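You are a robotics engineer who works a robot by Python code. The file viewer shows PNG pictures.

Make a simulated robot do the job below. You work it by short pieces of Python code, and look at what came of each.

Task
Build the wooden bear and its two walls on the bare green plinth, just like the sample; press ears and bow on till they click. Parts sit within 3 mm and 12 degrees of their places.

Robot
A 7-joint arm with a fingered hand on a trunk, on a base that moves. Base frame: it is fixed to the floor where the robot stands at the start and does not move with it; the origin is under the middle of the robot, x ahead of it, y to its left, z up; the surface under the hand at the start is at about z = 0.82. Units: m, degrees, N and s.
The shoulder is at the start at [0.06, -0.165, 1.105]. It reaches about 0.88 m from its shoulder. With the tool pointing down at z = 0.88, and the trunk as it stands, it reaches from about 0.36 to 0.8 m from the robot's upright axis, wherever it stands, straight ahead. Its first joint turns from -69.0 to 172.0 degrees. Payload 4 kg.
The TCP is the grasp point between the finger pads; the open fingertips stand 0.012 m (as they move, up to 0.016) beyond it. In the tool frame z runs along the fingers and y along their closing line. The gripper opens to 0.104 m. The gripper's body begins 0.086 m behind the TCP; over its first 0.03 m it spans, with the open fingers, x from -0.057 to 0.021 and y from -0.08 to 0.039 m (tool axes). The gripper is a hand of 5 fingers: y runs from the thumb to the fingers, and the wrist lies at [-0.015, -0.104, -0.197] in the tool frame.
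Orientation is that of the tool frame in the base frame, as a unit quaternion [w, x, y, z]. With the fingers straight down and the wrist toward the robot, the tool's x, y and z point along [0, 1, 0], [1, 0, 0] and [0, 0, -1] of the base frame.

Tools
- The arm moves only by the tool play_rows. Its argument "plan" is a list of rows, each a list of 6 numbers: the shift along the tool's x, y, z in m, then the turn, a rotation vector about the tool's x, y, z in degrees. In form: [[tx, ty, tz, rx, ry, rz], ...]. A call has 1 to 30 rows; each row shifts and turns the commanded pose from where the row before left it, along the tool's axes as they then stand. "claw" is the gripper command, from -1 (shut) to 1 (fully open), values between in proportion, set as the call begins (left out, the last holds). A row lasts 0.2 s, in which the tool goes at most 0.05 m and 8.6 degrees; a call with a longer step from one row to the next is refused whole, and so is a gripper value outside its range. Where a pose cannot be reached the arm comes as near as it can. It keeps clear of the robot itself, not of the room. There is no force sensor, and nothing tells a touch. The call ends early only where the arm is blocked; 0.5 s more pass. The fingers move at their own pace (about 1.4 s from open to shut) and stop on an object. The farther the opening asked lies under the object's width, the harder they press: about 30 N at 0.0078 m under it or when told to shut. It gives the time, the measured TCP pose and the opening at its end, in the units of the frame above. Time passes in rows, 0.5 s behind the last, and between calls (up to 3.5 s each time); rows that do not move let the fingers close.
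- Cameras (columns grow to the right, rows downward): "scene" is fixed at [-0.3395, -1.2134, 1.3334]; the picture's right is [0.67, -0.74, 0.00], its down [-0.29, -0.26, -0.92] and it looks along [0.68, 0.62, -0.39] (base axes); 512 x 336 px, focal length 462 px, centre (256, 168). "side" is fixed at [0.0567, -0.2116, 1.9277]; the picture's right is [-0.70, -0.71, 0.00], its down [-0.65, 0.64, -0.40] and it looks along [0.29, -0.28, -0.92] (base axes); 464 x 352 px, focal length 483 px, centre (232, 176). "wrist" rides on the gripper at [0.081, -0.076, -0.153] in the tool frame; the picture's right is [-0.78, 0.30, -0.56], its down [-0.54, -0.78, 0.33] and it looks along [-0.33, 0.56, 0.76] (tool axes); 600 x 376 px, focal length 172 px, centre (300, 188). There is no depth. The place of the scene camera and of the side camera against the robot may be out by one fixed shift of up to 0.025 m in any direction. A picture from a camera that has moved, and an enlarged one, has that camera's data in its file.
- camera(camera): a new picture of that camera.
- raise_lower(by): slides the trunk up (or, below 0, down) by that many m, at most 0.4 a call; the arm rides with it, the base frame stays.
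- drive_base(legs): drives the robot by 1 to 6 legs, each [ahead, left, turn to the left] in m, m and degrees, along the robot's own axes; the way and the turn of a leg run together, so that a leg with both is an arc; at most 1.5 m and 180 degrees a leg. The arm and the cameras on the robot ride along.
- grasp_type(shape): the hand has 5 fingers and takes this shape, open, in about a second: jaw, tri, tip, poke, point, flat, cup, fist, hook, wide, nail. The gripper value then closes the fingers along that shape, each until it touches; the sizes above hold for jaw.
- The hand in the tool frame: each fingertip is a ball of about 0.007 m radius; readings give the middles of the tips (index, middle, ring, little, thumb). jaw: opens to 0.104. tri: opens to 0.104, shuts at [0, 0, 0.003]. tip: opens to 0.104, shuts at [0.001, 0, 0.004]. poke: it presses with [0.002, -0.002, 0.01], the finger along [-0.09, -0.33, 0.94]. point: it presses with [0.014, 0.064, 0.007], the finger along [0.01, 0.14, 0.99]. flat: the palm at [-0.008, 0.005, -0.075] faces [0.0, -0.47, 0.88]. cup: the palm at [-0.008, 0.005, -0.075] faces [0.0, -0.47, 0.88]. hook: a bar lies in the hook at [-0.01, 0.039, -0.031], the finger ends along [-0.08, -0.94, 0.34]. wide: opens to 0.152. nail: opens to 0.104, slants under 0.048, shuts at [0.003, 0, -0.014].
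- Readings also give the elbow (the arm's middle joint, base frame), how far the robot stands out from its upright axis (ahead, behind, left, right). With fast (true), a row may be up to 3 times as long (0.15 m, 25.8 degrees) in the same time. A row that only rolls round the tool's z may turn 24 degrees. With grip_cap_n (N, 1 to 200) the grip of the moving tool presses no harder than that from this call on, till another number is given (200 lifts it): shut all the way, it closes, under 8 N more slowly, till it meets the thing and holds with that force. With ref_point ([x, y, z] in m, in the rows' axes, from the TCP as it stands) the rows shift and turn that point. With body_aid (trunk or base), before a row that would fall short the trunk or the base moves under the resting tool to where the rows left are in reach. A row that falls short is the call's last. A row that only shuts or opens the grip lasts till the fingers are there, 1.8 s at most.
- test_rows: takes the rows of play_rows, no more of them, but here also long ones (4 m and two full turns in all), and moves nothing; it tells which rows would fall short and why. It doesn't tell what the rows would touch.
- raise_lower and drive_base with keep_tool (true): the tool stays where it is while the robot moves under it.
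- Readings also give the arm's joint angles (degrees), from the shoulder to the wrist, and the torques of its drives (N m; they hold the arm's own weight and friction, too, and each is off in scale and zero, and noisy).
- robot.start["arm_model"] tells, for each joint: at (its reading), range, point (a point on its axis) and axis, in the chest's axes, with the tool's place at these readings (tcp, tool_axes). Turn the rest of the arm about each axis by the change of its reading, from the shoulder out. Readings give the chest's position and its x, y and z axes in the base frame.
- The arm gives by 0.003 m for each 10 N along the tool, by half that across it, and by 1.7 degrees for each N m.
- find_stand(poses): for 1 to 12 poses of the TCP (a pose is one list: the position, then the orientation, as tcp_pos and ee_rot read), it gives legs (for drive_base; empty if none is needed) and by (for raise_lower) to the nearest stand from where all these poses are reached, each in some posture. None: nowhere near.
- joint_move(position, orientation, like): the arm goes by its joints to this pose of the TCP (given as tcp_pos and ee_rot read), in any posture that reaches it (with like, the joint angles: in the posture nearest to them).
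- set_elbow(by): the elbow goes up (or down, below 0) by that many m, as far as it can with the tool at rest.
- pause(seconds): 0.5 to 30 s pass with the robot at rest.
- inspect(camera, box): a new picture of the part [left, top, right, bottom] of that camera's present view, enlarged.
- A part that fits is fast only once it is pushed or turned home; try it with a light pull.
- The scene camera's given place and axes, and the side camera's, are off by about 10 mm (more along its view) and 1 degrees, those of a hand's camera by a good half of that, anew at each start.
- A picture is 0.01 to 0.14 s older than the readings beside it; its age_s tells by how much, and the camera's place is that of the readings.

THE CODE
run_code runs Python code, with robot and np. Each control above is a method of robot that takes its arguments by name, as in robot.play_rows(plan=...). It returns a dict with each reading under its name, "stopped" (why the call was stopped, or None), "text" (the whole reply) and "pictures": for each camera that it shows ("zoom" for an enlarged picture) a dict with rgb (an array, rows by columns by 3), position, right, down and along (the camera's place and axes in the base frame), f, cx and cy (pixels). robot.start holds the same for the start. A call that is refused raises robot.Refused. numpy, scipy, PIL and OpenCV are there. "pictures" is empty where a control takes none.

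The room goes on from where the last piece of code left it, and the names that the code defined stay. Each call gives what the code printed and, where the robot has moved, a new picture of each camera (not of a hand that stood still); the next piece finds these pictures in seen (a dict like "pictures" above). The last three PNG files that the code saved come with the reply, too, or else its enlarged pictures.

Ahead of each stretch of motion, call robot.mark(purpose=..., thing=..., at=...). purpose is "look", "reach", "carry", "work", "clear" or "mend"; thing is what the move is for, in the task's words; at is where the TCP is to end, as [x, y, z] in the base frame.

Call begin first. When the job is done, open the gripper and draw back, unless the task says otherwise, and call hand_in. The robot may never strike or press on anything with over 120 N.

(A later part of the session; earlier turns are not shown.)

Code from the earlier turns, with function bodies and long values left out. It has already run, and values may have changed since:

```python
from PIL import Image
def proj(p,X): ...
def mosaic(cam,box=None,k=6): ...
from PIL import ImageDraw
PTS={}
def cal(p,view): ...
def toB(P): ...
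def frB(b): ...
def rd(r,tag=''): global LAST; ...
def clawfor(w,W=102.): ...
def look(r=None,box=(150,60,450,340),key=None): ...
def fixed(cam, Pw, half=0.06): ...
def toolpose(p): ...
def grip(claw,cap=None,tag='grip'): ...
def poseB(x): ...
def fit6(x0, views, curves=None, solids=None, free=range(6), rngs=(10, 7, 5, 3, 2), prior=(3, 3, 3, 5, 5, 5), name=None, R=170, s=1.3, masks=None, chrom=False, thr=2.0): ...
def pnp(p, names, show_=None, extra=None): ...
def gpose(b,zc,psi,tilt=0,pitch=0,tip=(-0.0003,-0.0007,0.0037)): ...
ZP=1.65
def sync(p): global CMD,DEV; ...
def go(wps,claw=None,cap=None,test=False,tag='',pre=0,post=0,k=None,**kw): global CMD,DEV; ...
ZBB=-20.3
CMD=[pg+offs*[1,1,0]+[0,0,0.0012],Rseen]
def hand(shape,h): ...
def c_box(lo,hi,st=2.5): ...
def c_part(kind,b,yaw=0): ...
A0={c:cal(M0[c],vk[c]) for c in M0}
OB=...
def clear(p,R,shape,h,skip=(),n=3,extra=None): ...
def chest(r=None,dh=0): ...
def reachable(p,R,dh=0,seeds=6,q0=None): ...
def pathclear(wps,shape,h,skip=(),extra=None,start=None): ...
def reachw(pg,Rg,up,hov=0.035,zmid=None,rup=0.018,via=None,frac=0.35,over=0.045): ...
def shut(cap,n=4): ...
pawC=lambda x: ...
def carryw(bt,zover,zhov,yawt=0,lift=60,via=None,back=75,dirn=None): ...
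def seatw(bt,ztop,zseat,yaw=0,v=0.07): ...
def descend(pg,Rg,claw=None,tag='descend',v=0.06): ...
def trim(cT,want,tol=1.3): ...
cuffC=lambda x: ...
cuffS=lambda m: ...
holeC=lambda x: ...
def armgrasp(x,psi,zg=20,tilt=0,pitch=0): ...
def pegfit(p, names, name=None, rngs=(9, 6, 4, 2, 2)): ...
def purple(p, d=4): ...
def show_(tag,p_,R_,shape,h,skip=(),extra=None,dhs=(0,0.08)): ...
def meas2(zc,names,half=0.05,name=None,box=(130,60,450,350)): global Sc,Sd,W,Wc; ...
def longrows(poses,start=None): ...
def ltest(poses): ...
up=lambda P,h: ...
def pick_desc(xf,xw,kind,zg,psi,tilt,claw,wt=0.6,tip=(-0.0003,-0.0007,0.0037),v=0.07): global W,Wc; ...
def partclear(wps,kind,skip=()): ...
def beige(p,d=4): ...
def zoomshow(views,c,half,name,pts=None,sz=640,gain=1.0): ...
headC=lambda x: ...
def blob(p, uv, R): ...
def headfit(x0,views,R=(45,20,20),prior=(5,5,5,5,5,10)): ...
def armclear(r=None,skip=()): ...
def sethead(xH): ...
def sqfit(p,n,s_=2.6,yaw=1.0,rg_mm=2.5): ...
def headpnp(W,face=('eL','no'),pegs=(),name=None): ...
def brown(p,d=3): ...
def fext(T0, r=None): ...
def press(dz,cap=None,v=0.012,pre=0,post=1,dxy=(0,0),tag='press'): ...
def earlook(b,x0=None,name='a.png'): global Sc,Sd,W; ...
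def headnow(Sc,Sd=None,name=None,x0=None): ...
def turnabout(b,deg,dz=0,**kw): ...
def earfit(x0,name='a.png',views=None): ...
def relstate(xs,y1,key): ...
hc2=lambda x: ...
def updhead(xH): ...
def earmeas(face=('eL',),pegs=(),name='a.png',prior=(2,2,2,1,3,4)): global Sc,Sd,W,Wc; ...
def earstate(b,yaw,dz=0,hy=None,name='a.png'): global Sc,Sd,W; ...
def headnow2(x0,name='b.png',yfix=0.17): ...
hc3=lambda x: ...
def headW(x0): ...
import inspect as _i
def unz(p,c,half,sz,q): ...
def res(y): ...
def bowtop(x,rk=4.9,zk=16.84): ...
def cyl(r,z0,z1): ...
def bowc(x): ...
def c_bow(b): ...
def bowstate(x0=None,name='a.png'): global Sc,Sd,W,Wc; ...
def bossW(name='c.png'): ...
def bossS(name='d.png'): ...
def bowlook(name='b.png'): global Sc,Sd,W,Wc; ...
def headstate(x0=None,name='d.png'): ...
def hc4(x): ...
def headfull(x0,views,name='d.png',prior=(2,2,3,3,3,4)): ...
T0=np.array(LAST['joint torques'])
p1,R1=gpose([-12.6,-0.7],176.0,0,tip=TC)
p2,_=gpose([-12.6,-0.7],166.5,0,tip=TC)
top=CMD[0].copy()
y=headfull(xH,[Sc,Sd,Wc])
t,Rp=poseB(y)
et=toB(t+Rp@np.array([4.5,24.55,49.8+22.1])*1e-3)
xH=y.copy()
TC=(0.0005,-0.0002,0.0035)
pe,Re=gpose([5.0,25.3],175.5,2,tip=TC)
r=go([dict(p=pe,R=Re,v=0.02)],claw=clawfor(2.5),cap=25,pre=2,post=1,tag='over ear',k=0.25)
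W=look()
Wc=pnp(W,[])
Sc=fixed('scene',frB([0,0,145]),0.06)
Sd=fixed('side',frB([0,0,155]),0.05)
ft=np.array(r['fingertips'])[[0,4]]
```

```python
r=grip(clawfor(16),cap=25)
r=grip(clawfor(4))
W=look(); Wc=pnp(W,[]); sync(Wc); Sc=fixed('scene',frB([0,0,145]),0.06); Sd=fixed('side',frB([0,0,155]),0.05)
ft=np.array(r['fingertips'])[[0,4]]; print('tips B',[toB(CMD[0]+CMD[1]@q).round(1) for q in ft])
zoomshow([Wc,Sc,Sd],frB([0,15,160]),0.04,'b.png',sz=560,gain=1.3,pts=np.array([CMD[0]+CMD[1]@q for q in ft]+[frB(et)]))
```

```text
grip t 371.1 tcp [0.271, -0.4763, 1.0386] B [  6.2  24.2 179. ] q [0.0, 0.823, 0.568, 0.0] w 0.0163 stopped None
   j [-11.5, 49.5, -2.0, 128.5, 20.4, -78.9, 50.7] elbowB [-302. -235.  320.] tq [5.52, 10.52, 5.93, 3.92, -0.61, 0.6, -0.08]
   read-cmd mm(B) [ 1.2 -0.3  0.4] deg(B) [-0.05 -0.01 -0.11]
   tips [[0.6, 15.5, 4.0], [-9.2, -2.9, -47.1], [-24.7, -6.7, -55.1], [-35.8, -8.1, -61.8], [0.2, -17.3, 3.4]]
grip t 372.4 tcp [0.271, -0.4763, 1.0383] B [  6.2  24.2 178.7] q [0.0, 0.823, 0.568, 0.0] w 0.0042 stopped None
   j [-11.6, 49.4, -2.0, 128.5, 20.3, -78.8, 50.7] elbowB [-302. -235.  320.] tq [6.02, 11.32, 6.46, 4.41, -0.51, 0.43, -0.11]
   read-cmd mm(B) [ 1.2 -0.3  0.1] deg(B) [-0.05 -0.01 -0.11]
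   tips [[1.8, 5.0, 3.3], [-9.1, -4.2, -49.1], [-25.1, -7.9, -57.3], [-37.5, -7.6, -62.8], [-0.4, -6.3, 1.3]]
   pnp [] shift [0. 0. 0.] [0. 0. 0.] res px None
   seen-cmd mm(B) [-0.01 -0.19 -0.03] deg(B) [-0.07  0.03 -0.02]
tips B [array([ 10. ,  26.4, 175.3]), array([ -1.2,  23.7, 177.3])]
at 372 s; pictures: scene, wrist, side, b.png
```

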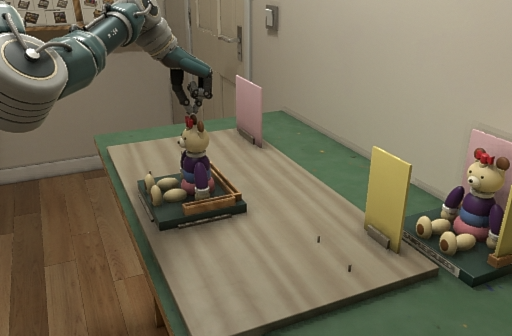

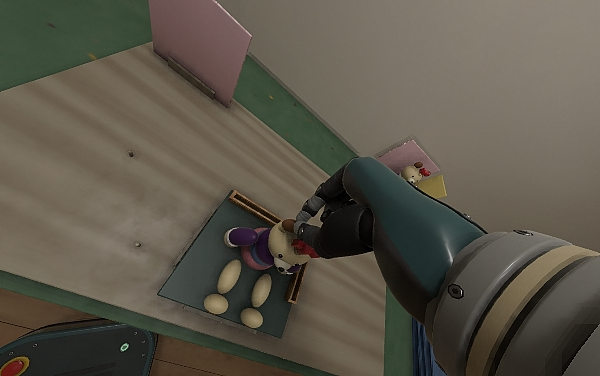

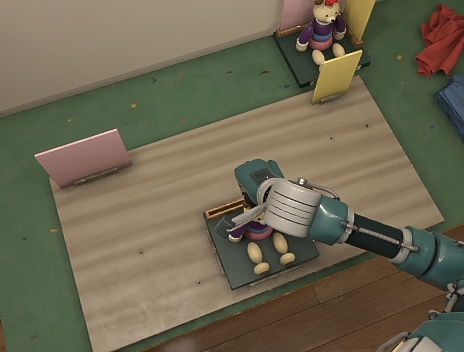

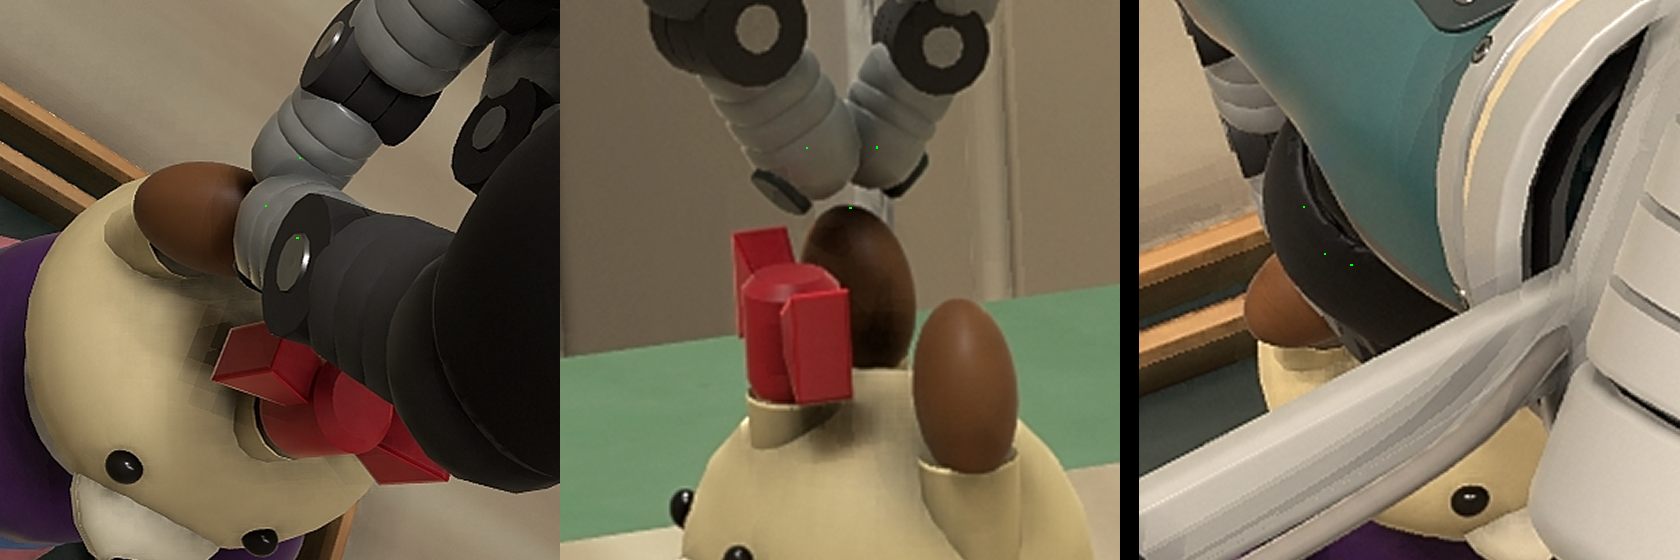

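```python
T0=np.array(LAST['joint torques'])
r=press(9.5,dxy=(0.4,-0.4),v=0.013,post=1); print(fext(T0))
print((np.array(r['fingertips'])*1e3).round(1)[[0,4]].tolist())
W=look(); Wc=pnp(W,[]); Sc=fixed('scene',frB([0,0,145]),0.06); Sd=fixed('side',frB([0,0,155]),0.05)
y=headfull(xH,[Sc,Sd,Wc])
zoomshow([Wc,Sc,Sd],frB([0,10,150]),0.045,'b.png',sz=560,gain=1.3)
```

```text
press (5 rows) t 373.8 tcp [0.2709, -0.4767, 1.03] B [  6.3  23.8 170.4] q [-0.001, 0.823, 0.568, 0.001] w 0.0041 stopped None
   j [-11.9, 48.9, -2.6, 127.3, 19.5, -77.4, 50.5] elbowB [-304. -232.  321.] tq [4.95, 11.63, 5.85, 3.37, -0.43, 0.24, -0.14]
   read-cmd mm(B) [ 0.8 -0.1  1.3] deg(B) [ 0.17 -0.01 -0.09]
[-0.8  0.3  3.1]
[[1.5, 10.1, 3.7], [0.5, -10.5, 2.7]]
   pnp [] shift [0. 0. 0.] [0. 0. 0.] res px None
   fit [0.46, 0.01, 95.56, -0.46, 0.56, -1.08] sd [0.08, 0.07, 0.03, 0.07, 0.08, 0.05] inl [(49, 76), (55, 64), (86, 89), (18, 34), (32, 41), (17, 32), (36, 66), (52, 67), (10, 11)]
at 374 s; pictures: scene, wrist, side, d.png, b.png
```

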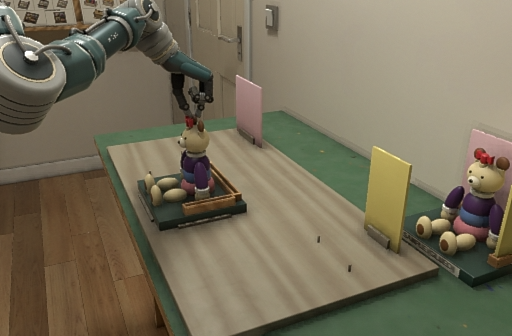

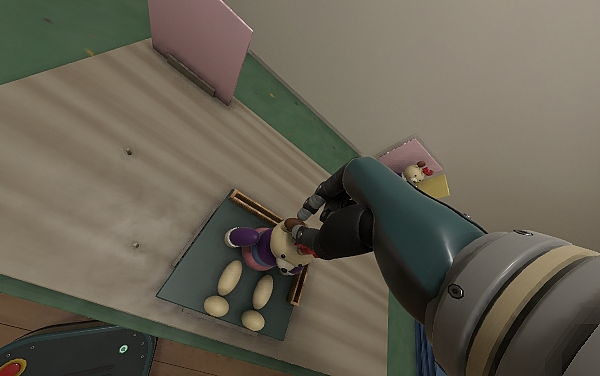

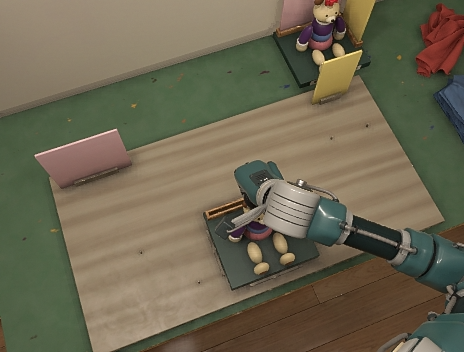

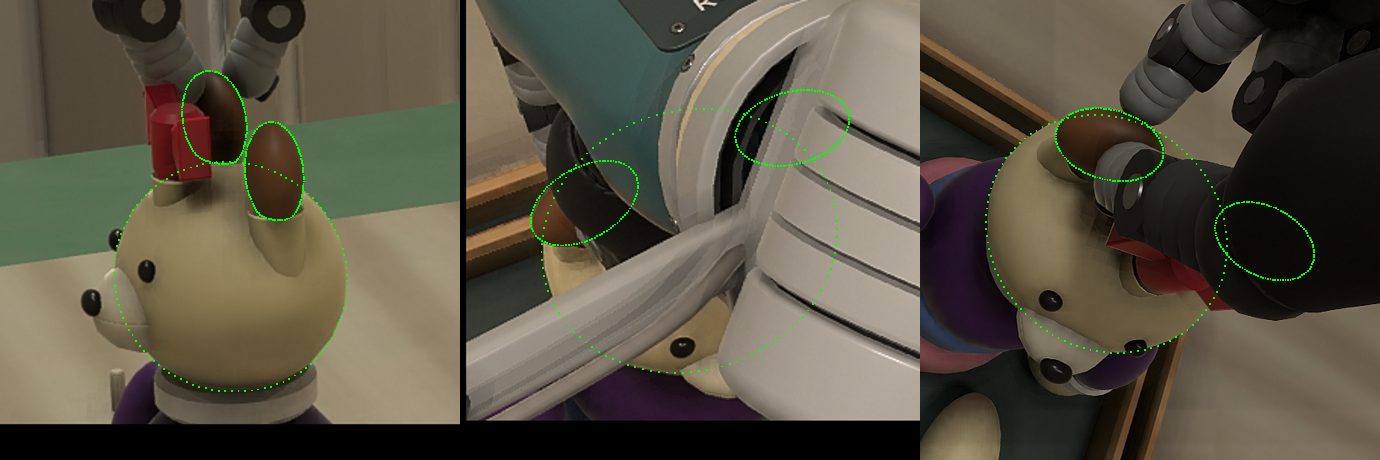

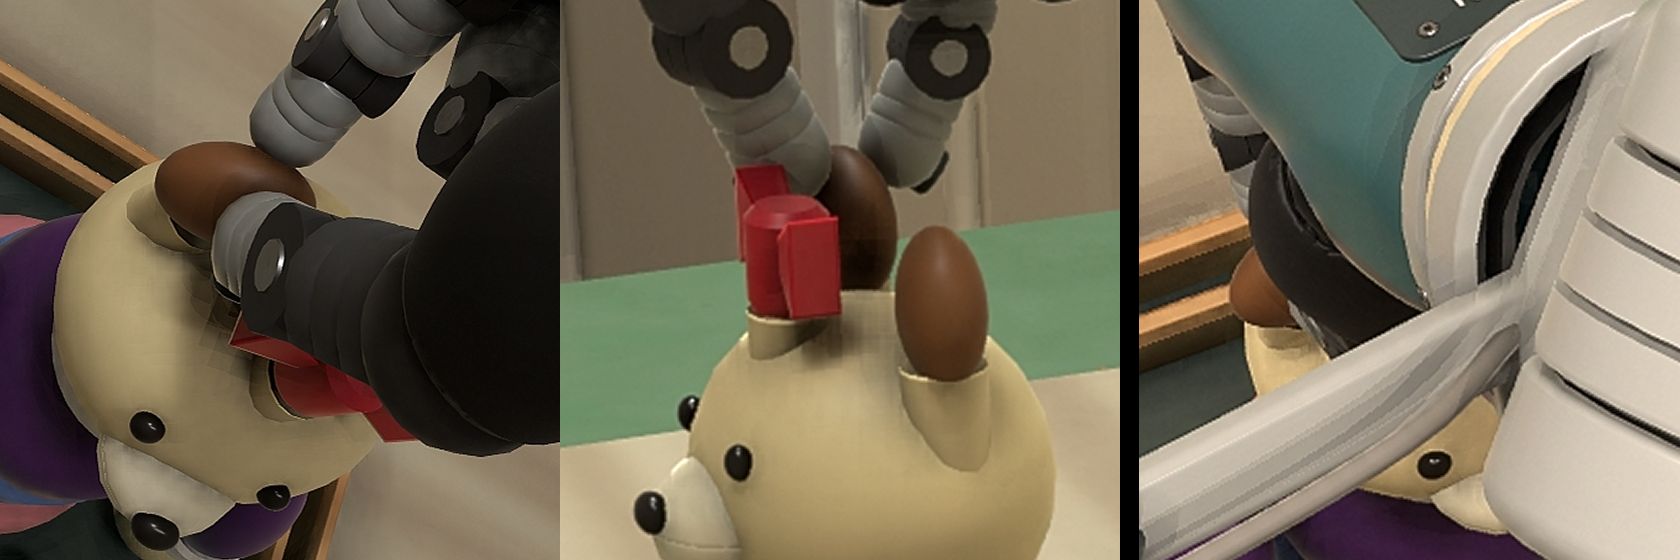

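```python
r=press(5.0,cap=25,dxy=(-0.3,0.2),v=0.012,pre=1,post=1); print(fext(T0))
print((np.array(r['fingertips'])*1e3).round(1)[[0,4]].tolist())
W=look(); Wc=pnp(W,[]); Sc=fixed('scene',frB([0,0,145]),0.06); Sd=fixed('side',frB([0,0,155]),0.05)
y=headfull(xH,[Sc,Sd,Wc])
zoomshow([Wc,Sc,Sd],frB([0,10,150]),0.045,'b.png',sz=560,gain=1.3)
```

```text
press (5 rows) t 375.4 tcp [0.272, -0.4756, 1.031] B [  6.9  25.3 171.4] q [0.003, 0.823, 0.568, 0.005] w 0.0024 stopped None
   j [-12.0, 48.7, -2.6, 127.3, 19.0, -77.0, 50.5] elbowB [-305. -233.  319.] tq [1.65, 8.85, 2.59, 1.36, 0.34, -0.65, -0.18]
   read-cmd mm(B) [1.7 1.1 7.3] deg(B) [ 0.31 -0.64 -0.09]
[ 1.   0.3 11.4]
[[1.0, 7.6, 3.1], [-0.7, -2.7, 0.5]]
   pnp [] shift [0. 0. 0.] [0. 0. 0.] res px None
   fit [0.22, -0.04, 96.09, -2.75, 1.28, -1.02] sd [0.09, 0.09, 0.04, 0.08, 0.09, 0.05] inl [(59, 71), (41, 55), (81, 89), (18, 33), (39, 52), (15, 31), (14, 33), (60, 73), (1, 4)]
at 375 s; pictures: scene, wrist, side, d.png, b.png
```

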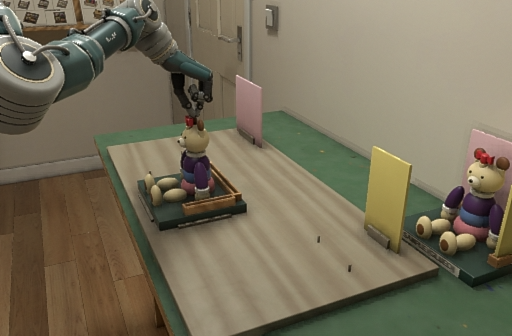

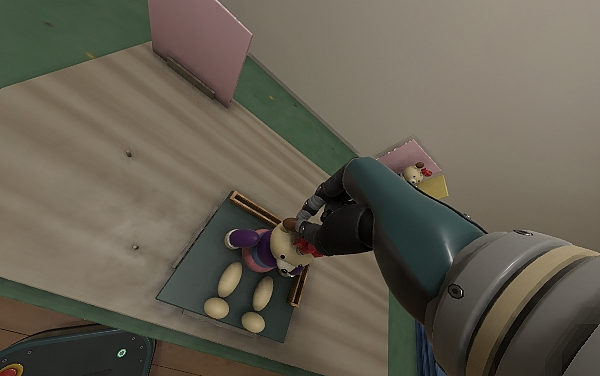

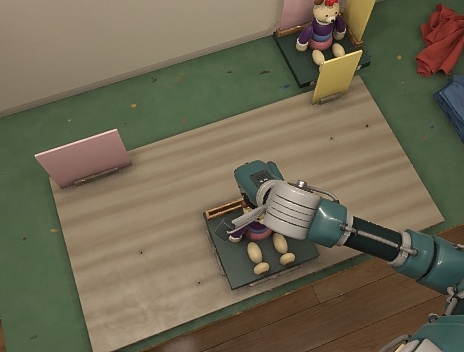

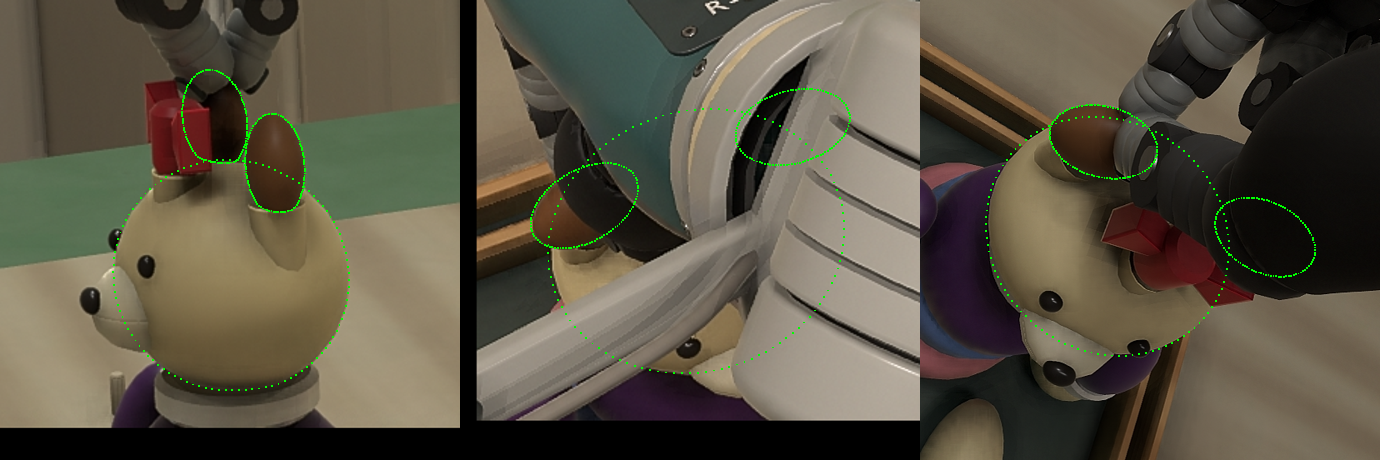

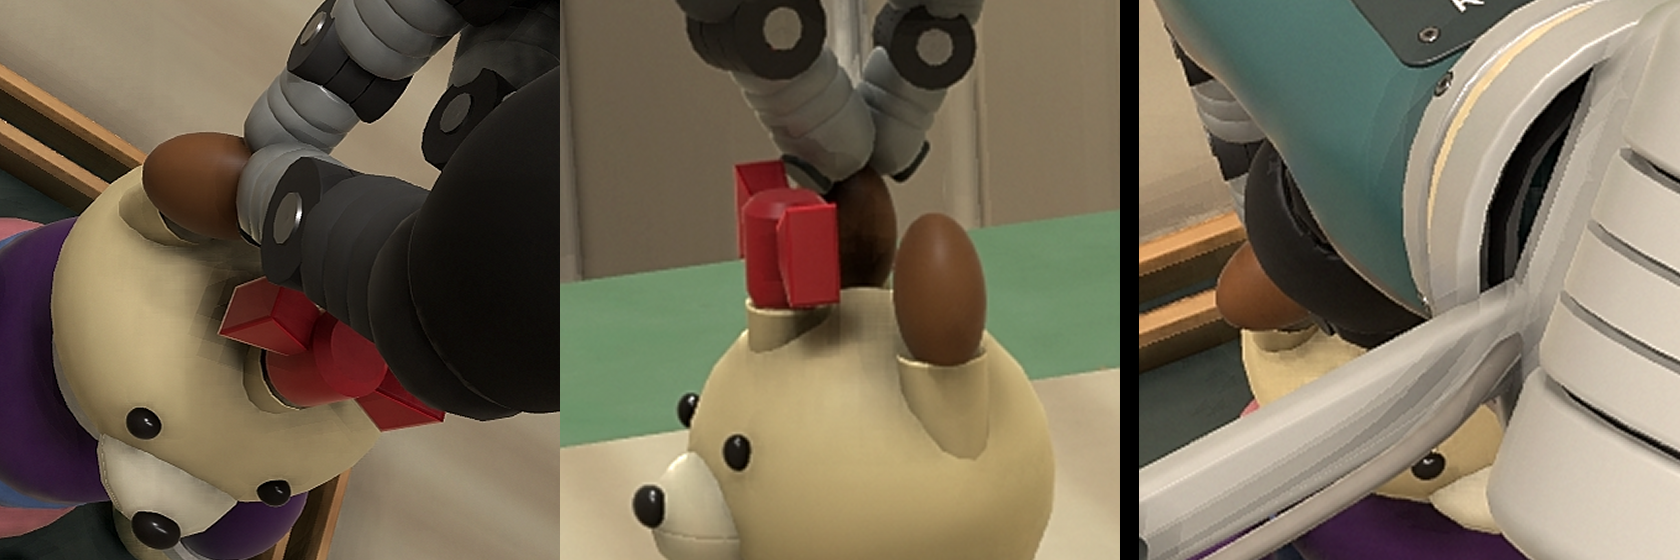

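```python
for n in('pw1','pw2','yw1','yw2','sBL','sSB','sSF'): print(n,toB(PTS[n]).round(1))
for k in('pw','yw','pwH','ywH','slotB','slotS','plinth'): print(k,OB[k].min(0).round(1),OB[k].max(0).round(1))
Pp=fixed('scene',np.array([frB([260,223,-20]),frB([260,398,155]),frB([260,223,155]),frB([260,398,-20])]),0.02)
Pd=fixed('side',np.array([frB([260,223,-20]),frB([260,398,155]),frB([260,223,155]),frB([260,398,-20])]),0.02)
Yp=fixed('scene',np.array([frB([260,-263,-20]),frB([260,-359,155]),frB([260,-263,155]),frB([260,-359,-20])]),0.02)
Yd=fixed('side',np.array([frB([260,-263,-20]),frB([260,-359,155]),frB([260,-263,155]),frB([260,-359,-20])]),0.02)
def row(ps,name,H=700):
    ims=[np.array(Image.fromarray(p['rgb']).resize((int(p['rgb'].shape[1]*H/p['rgb'].shape[0]),H),Image.BICUBIC)) for p in ps]; Image.fromarray(np.concatenate(ims,1)).save(name)
row([Pp,Pd],'a.png'); row([Yp,Yd],'b.png')
Ss=cal(mosaic('scene',[395,115,512,290]),'scene'); Ss2=cal(mosaic('side',[265,0,385,100]),'side'); Ws=look(box=(370,130,460,210))
row([Ss,Ss2],'c.png',800)
```

```text
pw1 [259.6 397.  154.7]
pw2 [259.8 222.8 154.7]
yw1 [ 259.4 -262.2  154.7]
yw2 [ 259.5 -358.1  154.7]
sBL [58.  97.3 19.3]
sSB [ 46.2 -92.9  19.3]
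sSF [-58.  -93.   19.3]
pw [257.3 221.  -20.3] [263.3 400.  155.2]
yw [ 257.  -361.   -20.3] [ 263.  -261.   155.2]
pwH [246.  262.  -20.3] [274. 358.  -2.]
ywH [ 246.  -338.   -20.3] [ 274. -284.   -2.]
slotB [ 49.  -89.    1.6] [67.5 99.5 19.3]
slotS [ -60.  -102.5    1.6] [ 48.  -84.   19.3]
plinth [-114.  -105.     0.6] [ 72.  105.    1.6]
at 375 s; pictures: a.png, b.png, c.png
```

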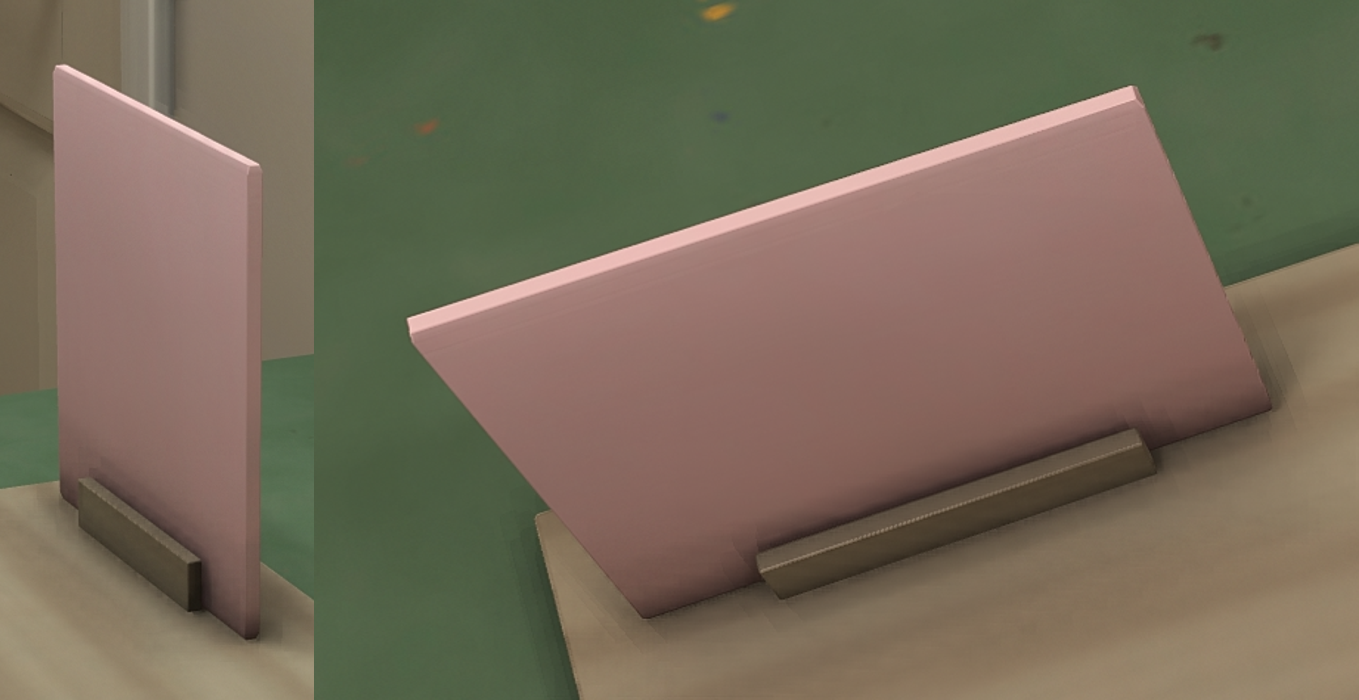

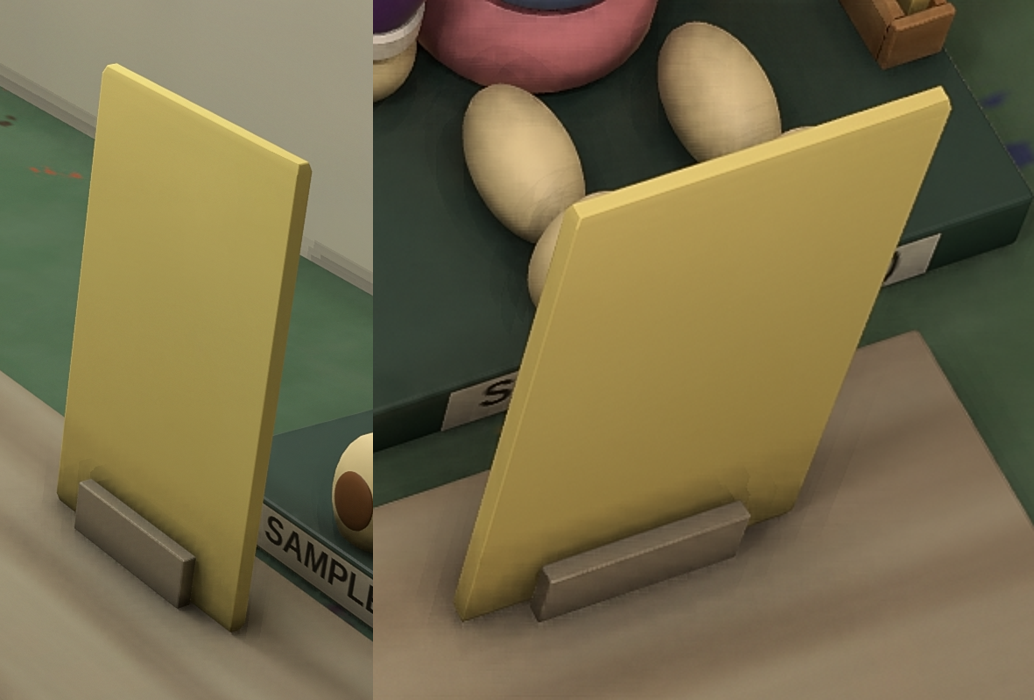

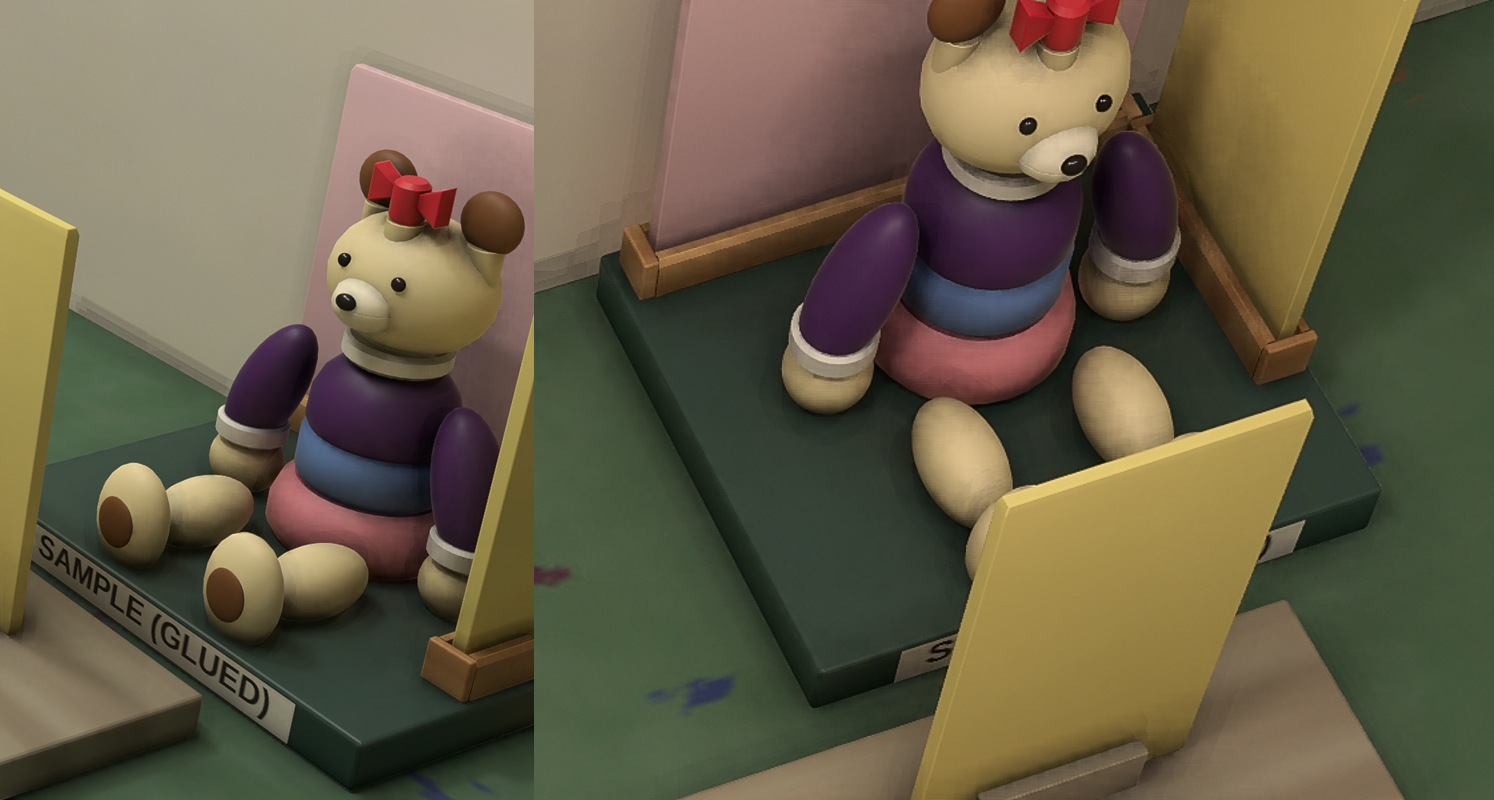

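```python
def multi(items,name,sz=400,cols=4,gain=1.2):
    ims=[]
    for p,c,half,pts in items:
        uv=proj(p,c); h=half*p['f']/((c-p['position'])@p['along']); u0,v0=uv-h
        im=Image.fromarray((p['rgb']*gain).clip(0,255).astype(np.uint8)).transform((sz,sz),Image.EXTENT,(u0,v0,u0+2*h,v0+2*h),Image.BICUBIC); d=ImageDraw.Draw(im)
        if pts is not None:
            for q in (np.atleast_2d(proj(p,pts))-[u0,v0])*sz/2/h: d.rectangle([q[0]-.6,q[1]-.6,q[0]+.6,q[1]+.6],fill=(0,255,0))
        ims.append(np.array(im))
    while len(ims)%cols: ims.append(ims[0]*0)
    Image.fromarray(np.concatenate([np.concatenate(ims[i:i+cols],1) for i in range(0,len(ims),cols)],0)).save(name)
multi([(Pp,frB([260,223,152]),0.012,None),(Pp,frB([260,223,-17]),0.012,None),(Pd,frB([260,223,152]),0.012,None),(Pd,frB([260,397,152]),0.012,None),
       (Yp,frB([260,-359,152]),0.012,None),(Yp,frB([260,-359,-17]),0.012,None),(Yd,frB([260,-262,152]),0.012,None),(Yd,frB([260,-262,-17]),0.012,None)],'a.png')
print(type(A0['side']),A0['side'].keys(), A0['side']['rgb'].shape)
a0=cal(dict(A0['side']),'side') if 'calibrated' not in A0['side'] else A0['side']
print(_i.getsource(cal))
```

```text
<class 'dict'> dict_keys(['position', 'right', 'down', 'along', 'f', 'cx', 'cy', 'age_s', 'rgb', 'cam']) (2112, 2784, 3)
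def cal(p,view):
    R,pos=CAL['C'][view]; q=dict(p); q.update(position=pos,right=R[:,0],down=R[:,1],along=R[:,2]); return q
at 375 s; pictures: a.png
```

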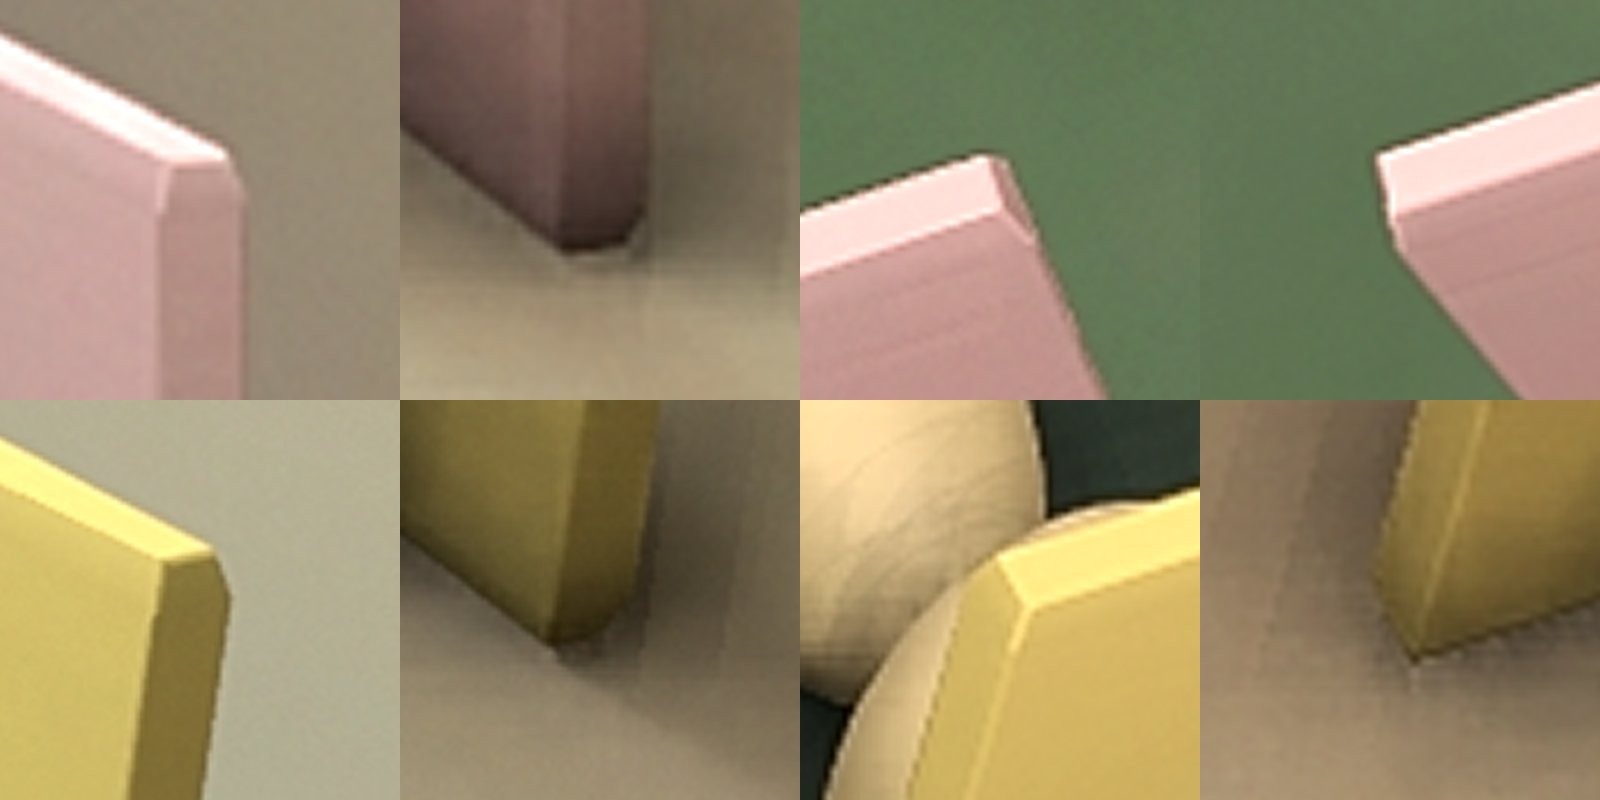

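```python
def wallV(L,H,t,ins,c):
    V=[]
    for z,i in((0,ins),(c,0),(H-c,0),(H,ins)):
        V+=[(-t/2+i,-L/2+i,z),(t/2-i,-L/2+i,z),(t/2-i,L/2-i,z),(-t/2+i,L/2-i,z)]
    return np.array(V)
WF=[(3,2,1,0),(12,13,14,15)]+[(4*k+i,4*k+(i+1)%4,4*k+4+(i+1)%4,4*k+4+i) for k in range(3) for i in range(4)]
def walledges(x,p,dims,minang=40):
    V=wallV(*dims); t,Rp=poseB(x); cam=Rp.T@(p['position']-t)*1e3; E={}
    for f in WF:
        n=np.cross(V[f[1]]-V[f[0]],V[f[2]]-V[f[1]]); n/=np.linalg.norm(n); vis=n@(cam-V[f[0]])>0
        for i in range(4): E.setdefault(tuple(sorted((f[i],f[(i+1)%4]))),[]).append((vis,n))
    out=[]
    for e,((v1,n1),(v2,n2)) in E.items():
        if v1!=v2 or (v1 and v2 and n1@n2<np.cos(np.radians(minang))): out.append(e)
    return out
def wallcur(x0,p,dims,fitdims=False,keep=None,step=4.0):
    es=walledges(x0,p,dims); V0=wallV(*dims); I=[]
    for a,b in es:
        l=np.linalg.norm(V0[a]-V0[b]); n=int(max(3,min(l/step,45))) if l>8 else 3
        I+=[(a,b,s) for s in(np.linspace(1.5/l,1-1.5/l,n) if l>8 else np.linspace(.3,.7,3))]
    I=np.array(I); a,b,s=I[:,0].astype(int),I[:,1].astype(int),I[:,2:3]
    P0=V0[a]*(1-s)+V0[b]*s; t,Rp=poseB(x0); PW=t+P0@Rp.T*1e-3; uv=proj(p,PW); Hh,Ww=p['rgb'].shape[:2]
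    m=(uv[:,0]>8)&(uv[:,0]<Ww-8)&(uv[:,1]>8)&(uv[:,1]<Hh-8)&((PW-p['position'])@p['along']>0.02)
    if keep: m&=keep(P0,toB(PW),p)
    a,b,s=a[m],b[m],s[m]
    def f(x):
        V=wallV(*x[6:11]) if fitdims else V0; T=V[b]-V[a]; return V[a]*(1-s)+V[b]*s,T/np.linalg.norm(T,axis=1,keepdims=True)
    return f
dP=(176.2,175.0,5.5,0.9,3.0); dY=(98,175.0,5.5,0.9,3.0)
kp=lambda P,B,p:~((P[:,2]<5)&(np.abs(P[:,1])<60)); ky=lambda P,B,p:~((P[:,2]<5)&(np.abs(P[:,1])<38))
xP=np.array([259.7,309.9,ZBB,0,0,0]); xY=np.array([259.5,-310.1,ZBB,0,0,0])
f=fit6(np.r_[xP,dP],[Pp,Pd],curves=[wallcur(xP,p,dP,True,kp) for p in(Pp,Pd)],free=[0,1,2,3,4,5,6,7,8,9],rngs=(4,3,2,2),prior=(3,3,1,1,2,2,3,3,1,.5,1),name='a.png'); fP=f
f=fit6(np.r_[xY,dY],[Yp,Yd],curves=[wallcur(xY,p,dY,True,ky) for p in(Yp,Yd)],free=[0,1,2,3,4,5,6,7,8,9],rngs=(4,3,2,2),prior=(3,3,1,1,2,2,3,3,1,.5,1),name='b.png'); fY=f
a0=cal(A0['side'],'side'); a0s=cal(A0['scene'],'scene')
multi([(a0,frB([58,93,19]),0.018,None),(a0,frB([52,-90,19]),0.018,None),(a0,frB([-54,-93,19]),0.018,None),(a0s,frB([58,93,19]),0.018,None),(a0s,frB([52,-90,19]),0.018,None),(a0s,frB([-54,-93,19]),0.018,None)],'c.png',sz=520,cols=3)
```

```text
fit [259.59, 309.99, -20.16, 0.05, -0.02, 0.04, 175.99, 174.91, 5.54, 0.62, 3.0] sd [0.07, 0.05, 0.12, 0.03, 0.03, 0.02, 0.06, 0.14, 0.08, 0.05] inl [(246, 252), (239, 256)]
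   fit [259.41, -310.19, -20.21, -0.01, -0.01, 0.03, 97.93, 174.75, 6.07, 0.77, 3.0] sd [0.05, 0.05, 0.12, 0.02, 0.02, 0.03, 0.06, 0.14, 0.05, 0.04] inl [(207, 207), (187, 204)]
at 375 s; pictures: a.png, b.png, c.png
```

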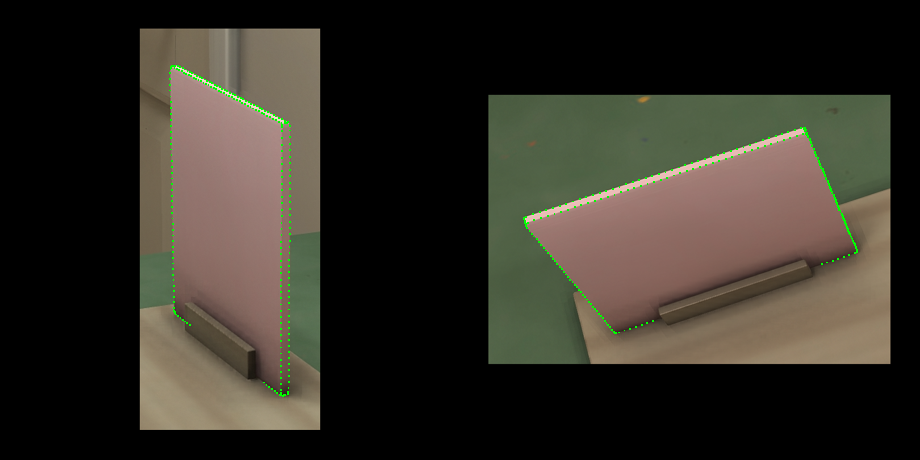

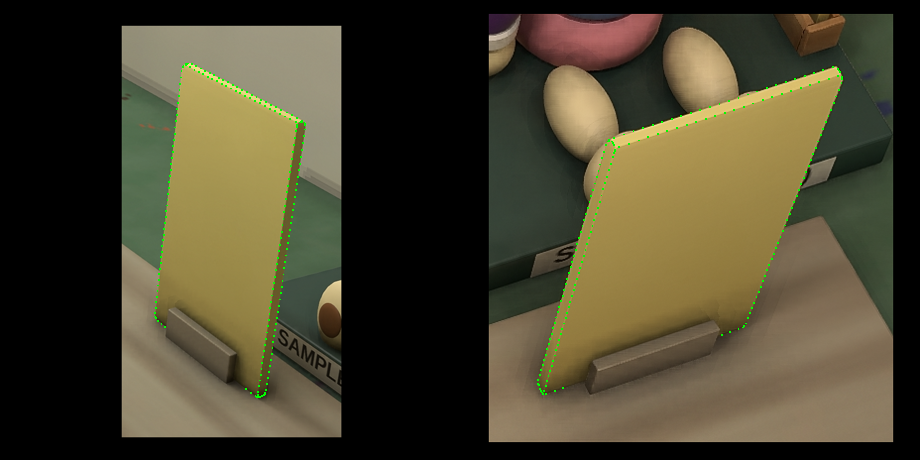

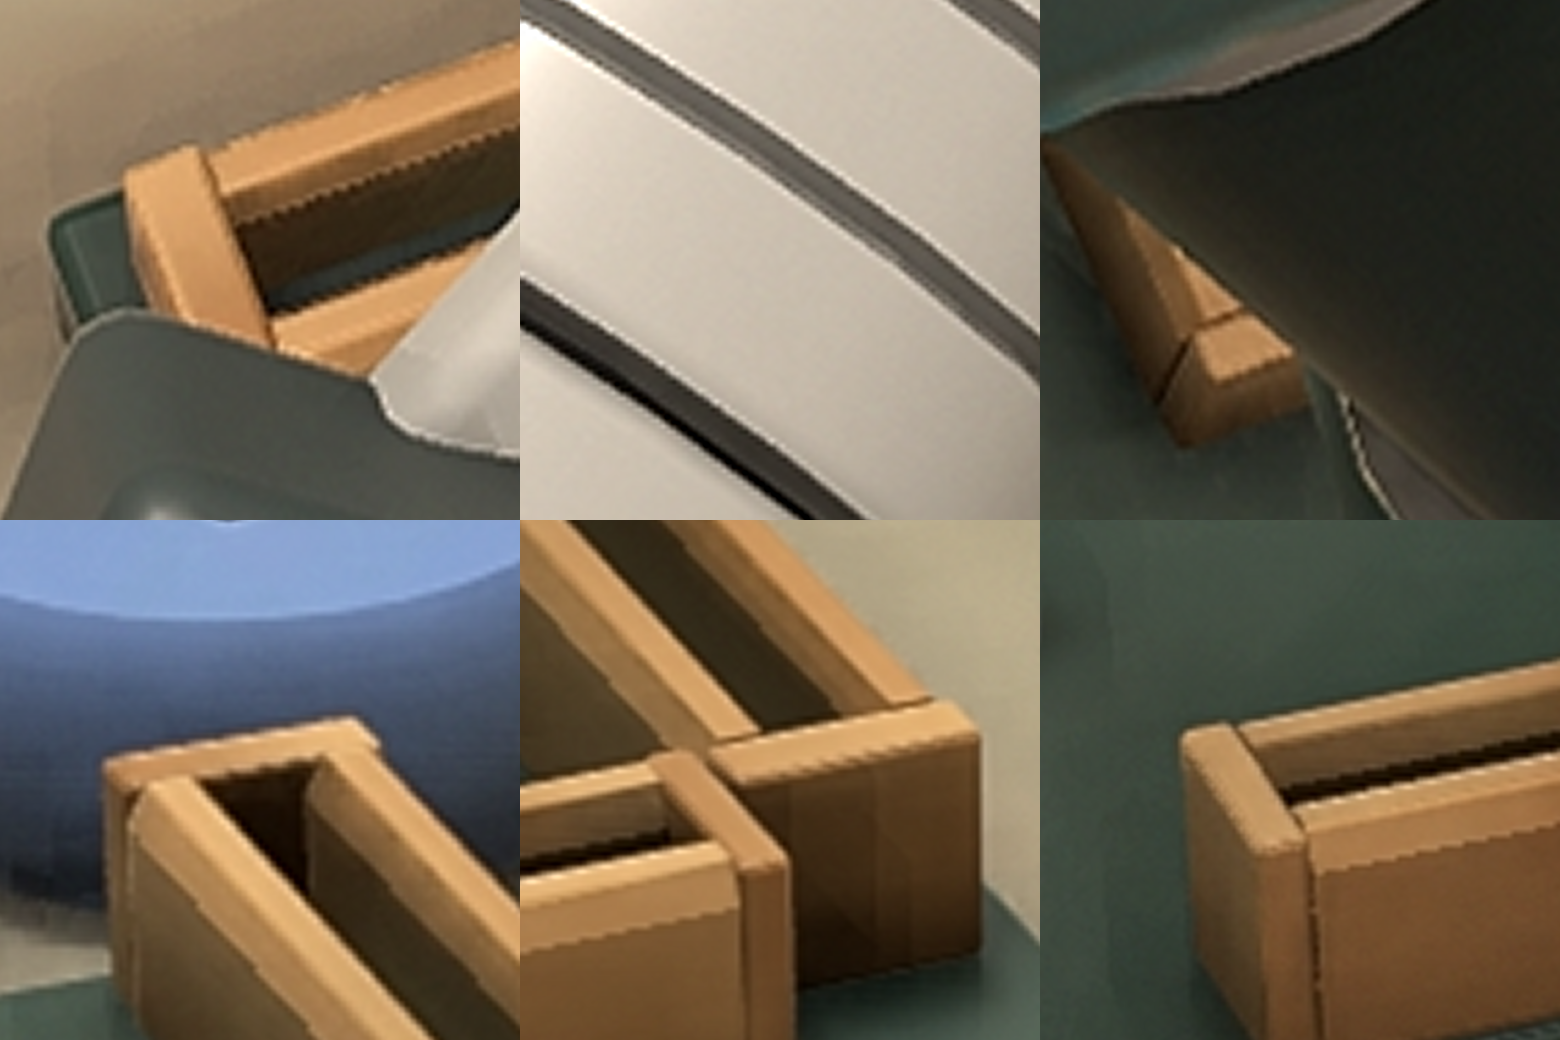

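```python
dP=(176.0,175.0,5.9,0.8,3.0); dY=(98.0,175.0,5.9,0.8,3.0)
xP=np.array([259.6,310.0,ZBB,0,0,0.04]); xY=np.array([259.4,-310.2,ZBB,0,0,0.03])
TRI=(-0.0003,-0.0007,0.0037); DEP=18
G=lambda b,zb,psi:gpose(b,zb+175-DEP,psi,tip=TRI)
for nm,P in(('pink pick',G(xP,ZBB,0)),('pink lift',G(xP,35,0)),('pink over',G([58.2,4.7],30,0)),('pink seat',G([58.2,4.7],ZP,0)),('yel pick',G(xY,ZBB,0)),('yel lift',G(xY,35,0)),
            ('yel +90',G([-5.9,-93.2],ZP,90)),('yel +90 up',G([-5.9,-93.2],35,90)),('yel -90',G([-5.9,-93.2],ZP,-90)),('yel -90 up',G([-5.9,-93.2],35,-90))):
    print(nm,reachable(*P,seeds=10),clear(*P,'tri',23,n=3))
print([ (j['range']) for j in robot.start['arm_model']['joints']] if 'joints' in robot.start['arm_model'] else robot.start['arm_model'])
ltest([G(xP,ZBB+35,0),G(xP,ZBB,0),G(xP,35,0),G([58.2,4.7],30,0),G([58.2,4.7],ZP,0)])
```

```text
pink pick ([61.0, 9.0, -54.0, 35.0, 21.0, -57.0, 53.0], np.float64(0.0), 32, [-88.0, 94.0, 390.0]) [(10.7, 'pw', [-27, 0, -35]), (131.4, 'pwH', [9, 23, 4]), (149.4, 'board', None)]
pink lift ([62.0, 11.0, -47.0, 45.0, 18.0, -67.0, 50.0], np.float64(0.0), 34, [-83.0, 82.0, 394.0]) [(34.3, 'pw', [9, 23, 4]), (186.6, 'pwH', [9, 23, 4]), (204.7, 'board', None)]
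pink over ([26.0, 79.0, -50.0, 119.0, 33.0, -62.0, 76.0], np.float64(0.0), 25, [-208.0, -273.0, 474.0]) [(30.4, 'EarL', [0, -23, 3]), (35.1, 'EarR', [0, -23, 3]), (38.4, 'Head', [0, -23, 3])]
pink seat ([2.0, 11.0, 21.0, 116.0, 7.0, -85.0, 7.0], np.float64(0.0), 28, [-327.0, -45.0, 210.0]) [(15.3, 'EarL', [0, -34, -16]), (16.1, 'Head', [0, -23, 3]), (21.2, 'EarR', [0, -34, -16])]
yel pick ([52.0, 48.0, 37.0, 13.0, 19.0, -49.0, -45.0], np.float64(6.5), 11, [-105.0, -165.0, 452.0]) [(10.7, 'yw', [-27, 0, -35]), (131.4, 'ywH', [9, 23, 4]), (149.4, 'board', None)]
yel lift ([47.0, 59.0, -20.0, 26.0, 69.0, -51.0, -27.0], np.float64(0.0), 24, [-135.0, -196.0, 434.0]) [(34.4, 'yw', [-9, 23, 4]), (186.6, 'ywH', [9, 23, 4]), (204.7, 'board', None)]
yel +90 ([44.0, 91.0, -77.0, 94.0, -45.0, 48.0, 87.0], np.float64(0.0), 50, [-239.0, -297.0, 537.0]) [(13.6, 'EarR', [-9, 36, -8]), (21.6, 'Head', [-9, 36, -8]), (29.6, 'bow', [9, 38, -17])]
yel +90 up ([-32.0, 71.0, 22.0, 97.0, 109.0, -70.0, -77.0], np.float64(0.0), 34, [-290.0, -301.0, 446.0]) [(36.4, 'EarR', [-9, 36, -8]), (43.5, 'bow', [9, 36, -8]), (46.8, 'Head', [-9, 30, -2])]
yel -90 ([17.0, -10.0, 36.0, 111.0, -56.0, -102.0, 58.0], np.float64(0.1), 13, [-297.0, 101.0, 224.0]) [(21.1, 'EarR', [0, -34, -16]), (30.0, 'Head', [0, -34, -16]), (34.4, 'bow', [0, -34, -16])]
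yel -90 up ([22.0, -13.0, 38.0, 115.0, -61.0, -102.0, 51.0], np.float64(0.1), 10, [-277.0, 124.0, 237.0]) [(40.0, 'EarR', [0, -23, 3]), (49.3, 'Head', [0, -23, 3]), (50.1, 'bow', [0, -28, -7])]
{'at': [-15.32, 77.97, 77.67, 119.48, 95.79, -115.13, 19.46], 'range': [[-66.0, 170.0], [-23.0, 147.0], [-147.0, 147.0], [2.0, 144.0], [-164.0, 164.0], [-115.0, 115.0], [-172.0, 172.0]], 'point': [[0.0593, -0.0905, 0.0003], [0.0593, -0.1605, 0.0006], [0.0537, -0.2604, -0.0195], [0.0498, -0.4973, -0.0491], [0.097, -0.4848, 0.0432], [0.1896, -0.4179, 0.2283], [0.2227, -0.4182, 0.1844]], 'axis': [[0.0, -1.0, 0.0041], [-0.9646, 0.0011, 0.2637], [-0.055, -0.9789, -0.197], [-0.8872, -0.0426, 0.4593], [0.4258, 0.3076, 0.851], [0.2661, -0.9414, 0.2072], [0.6022, -0.0054, -0.7983]], 'slides': [False, False, False, False, False, False, False], 'tcp': [0.2941, -0.4043, 0.031], 'tool_axes': [[-0.0001, 1.0, -0.0069], [1.0, 0.0001, 0.0005], [0.0005, -0.0069, -1.0]]}
   every row is in reach
at 375 s; pictures: scene, wrist, side
```

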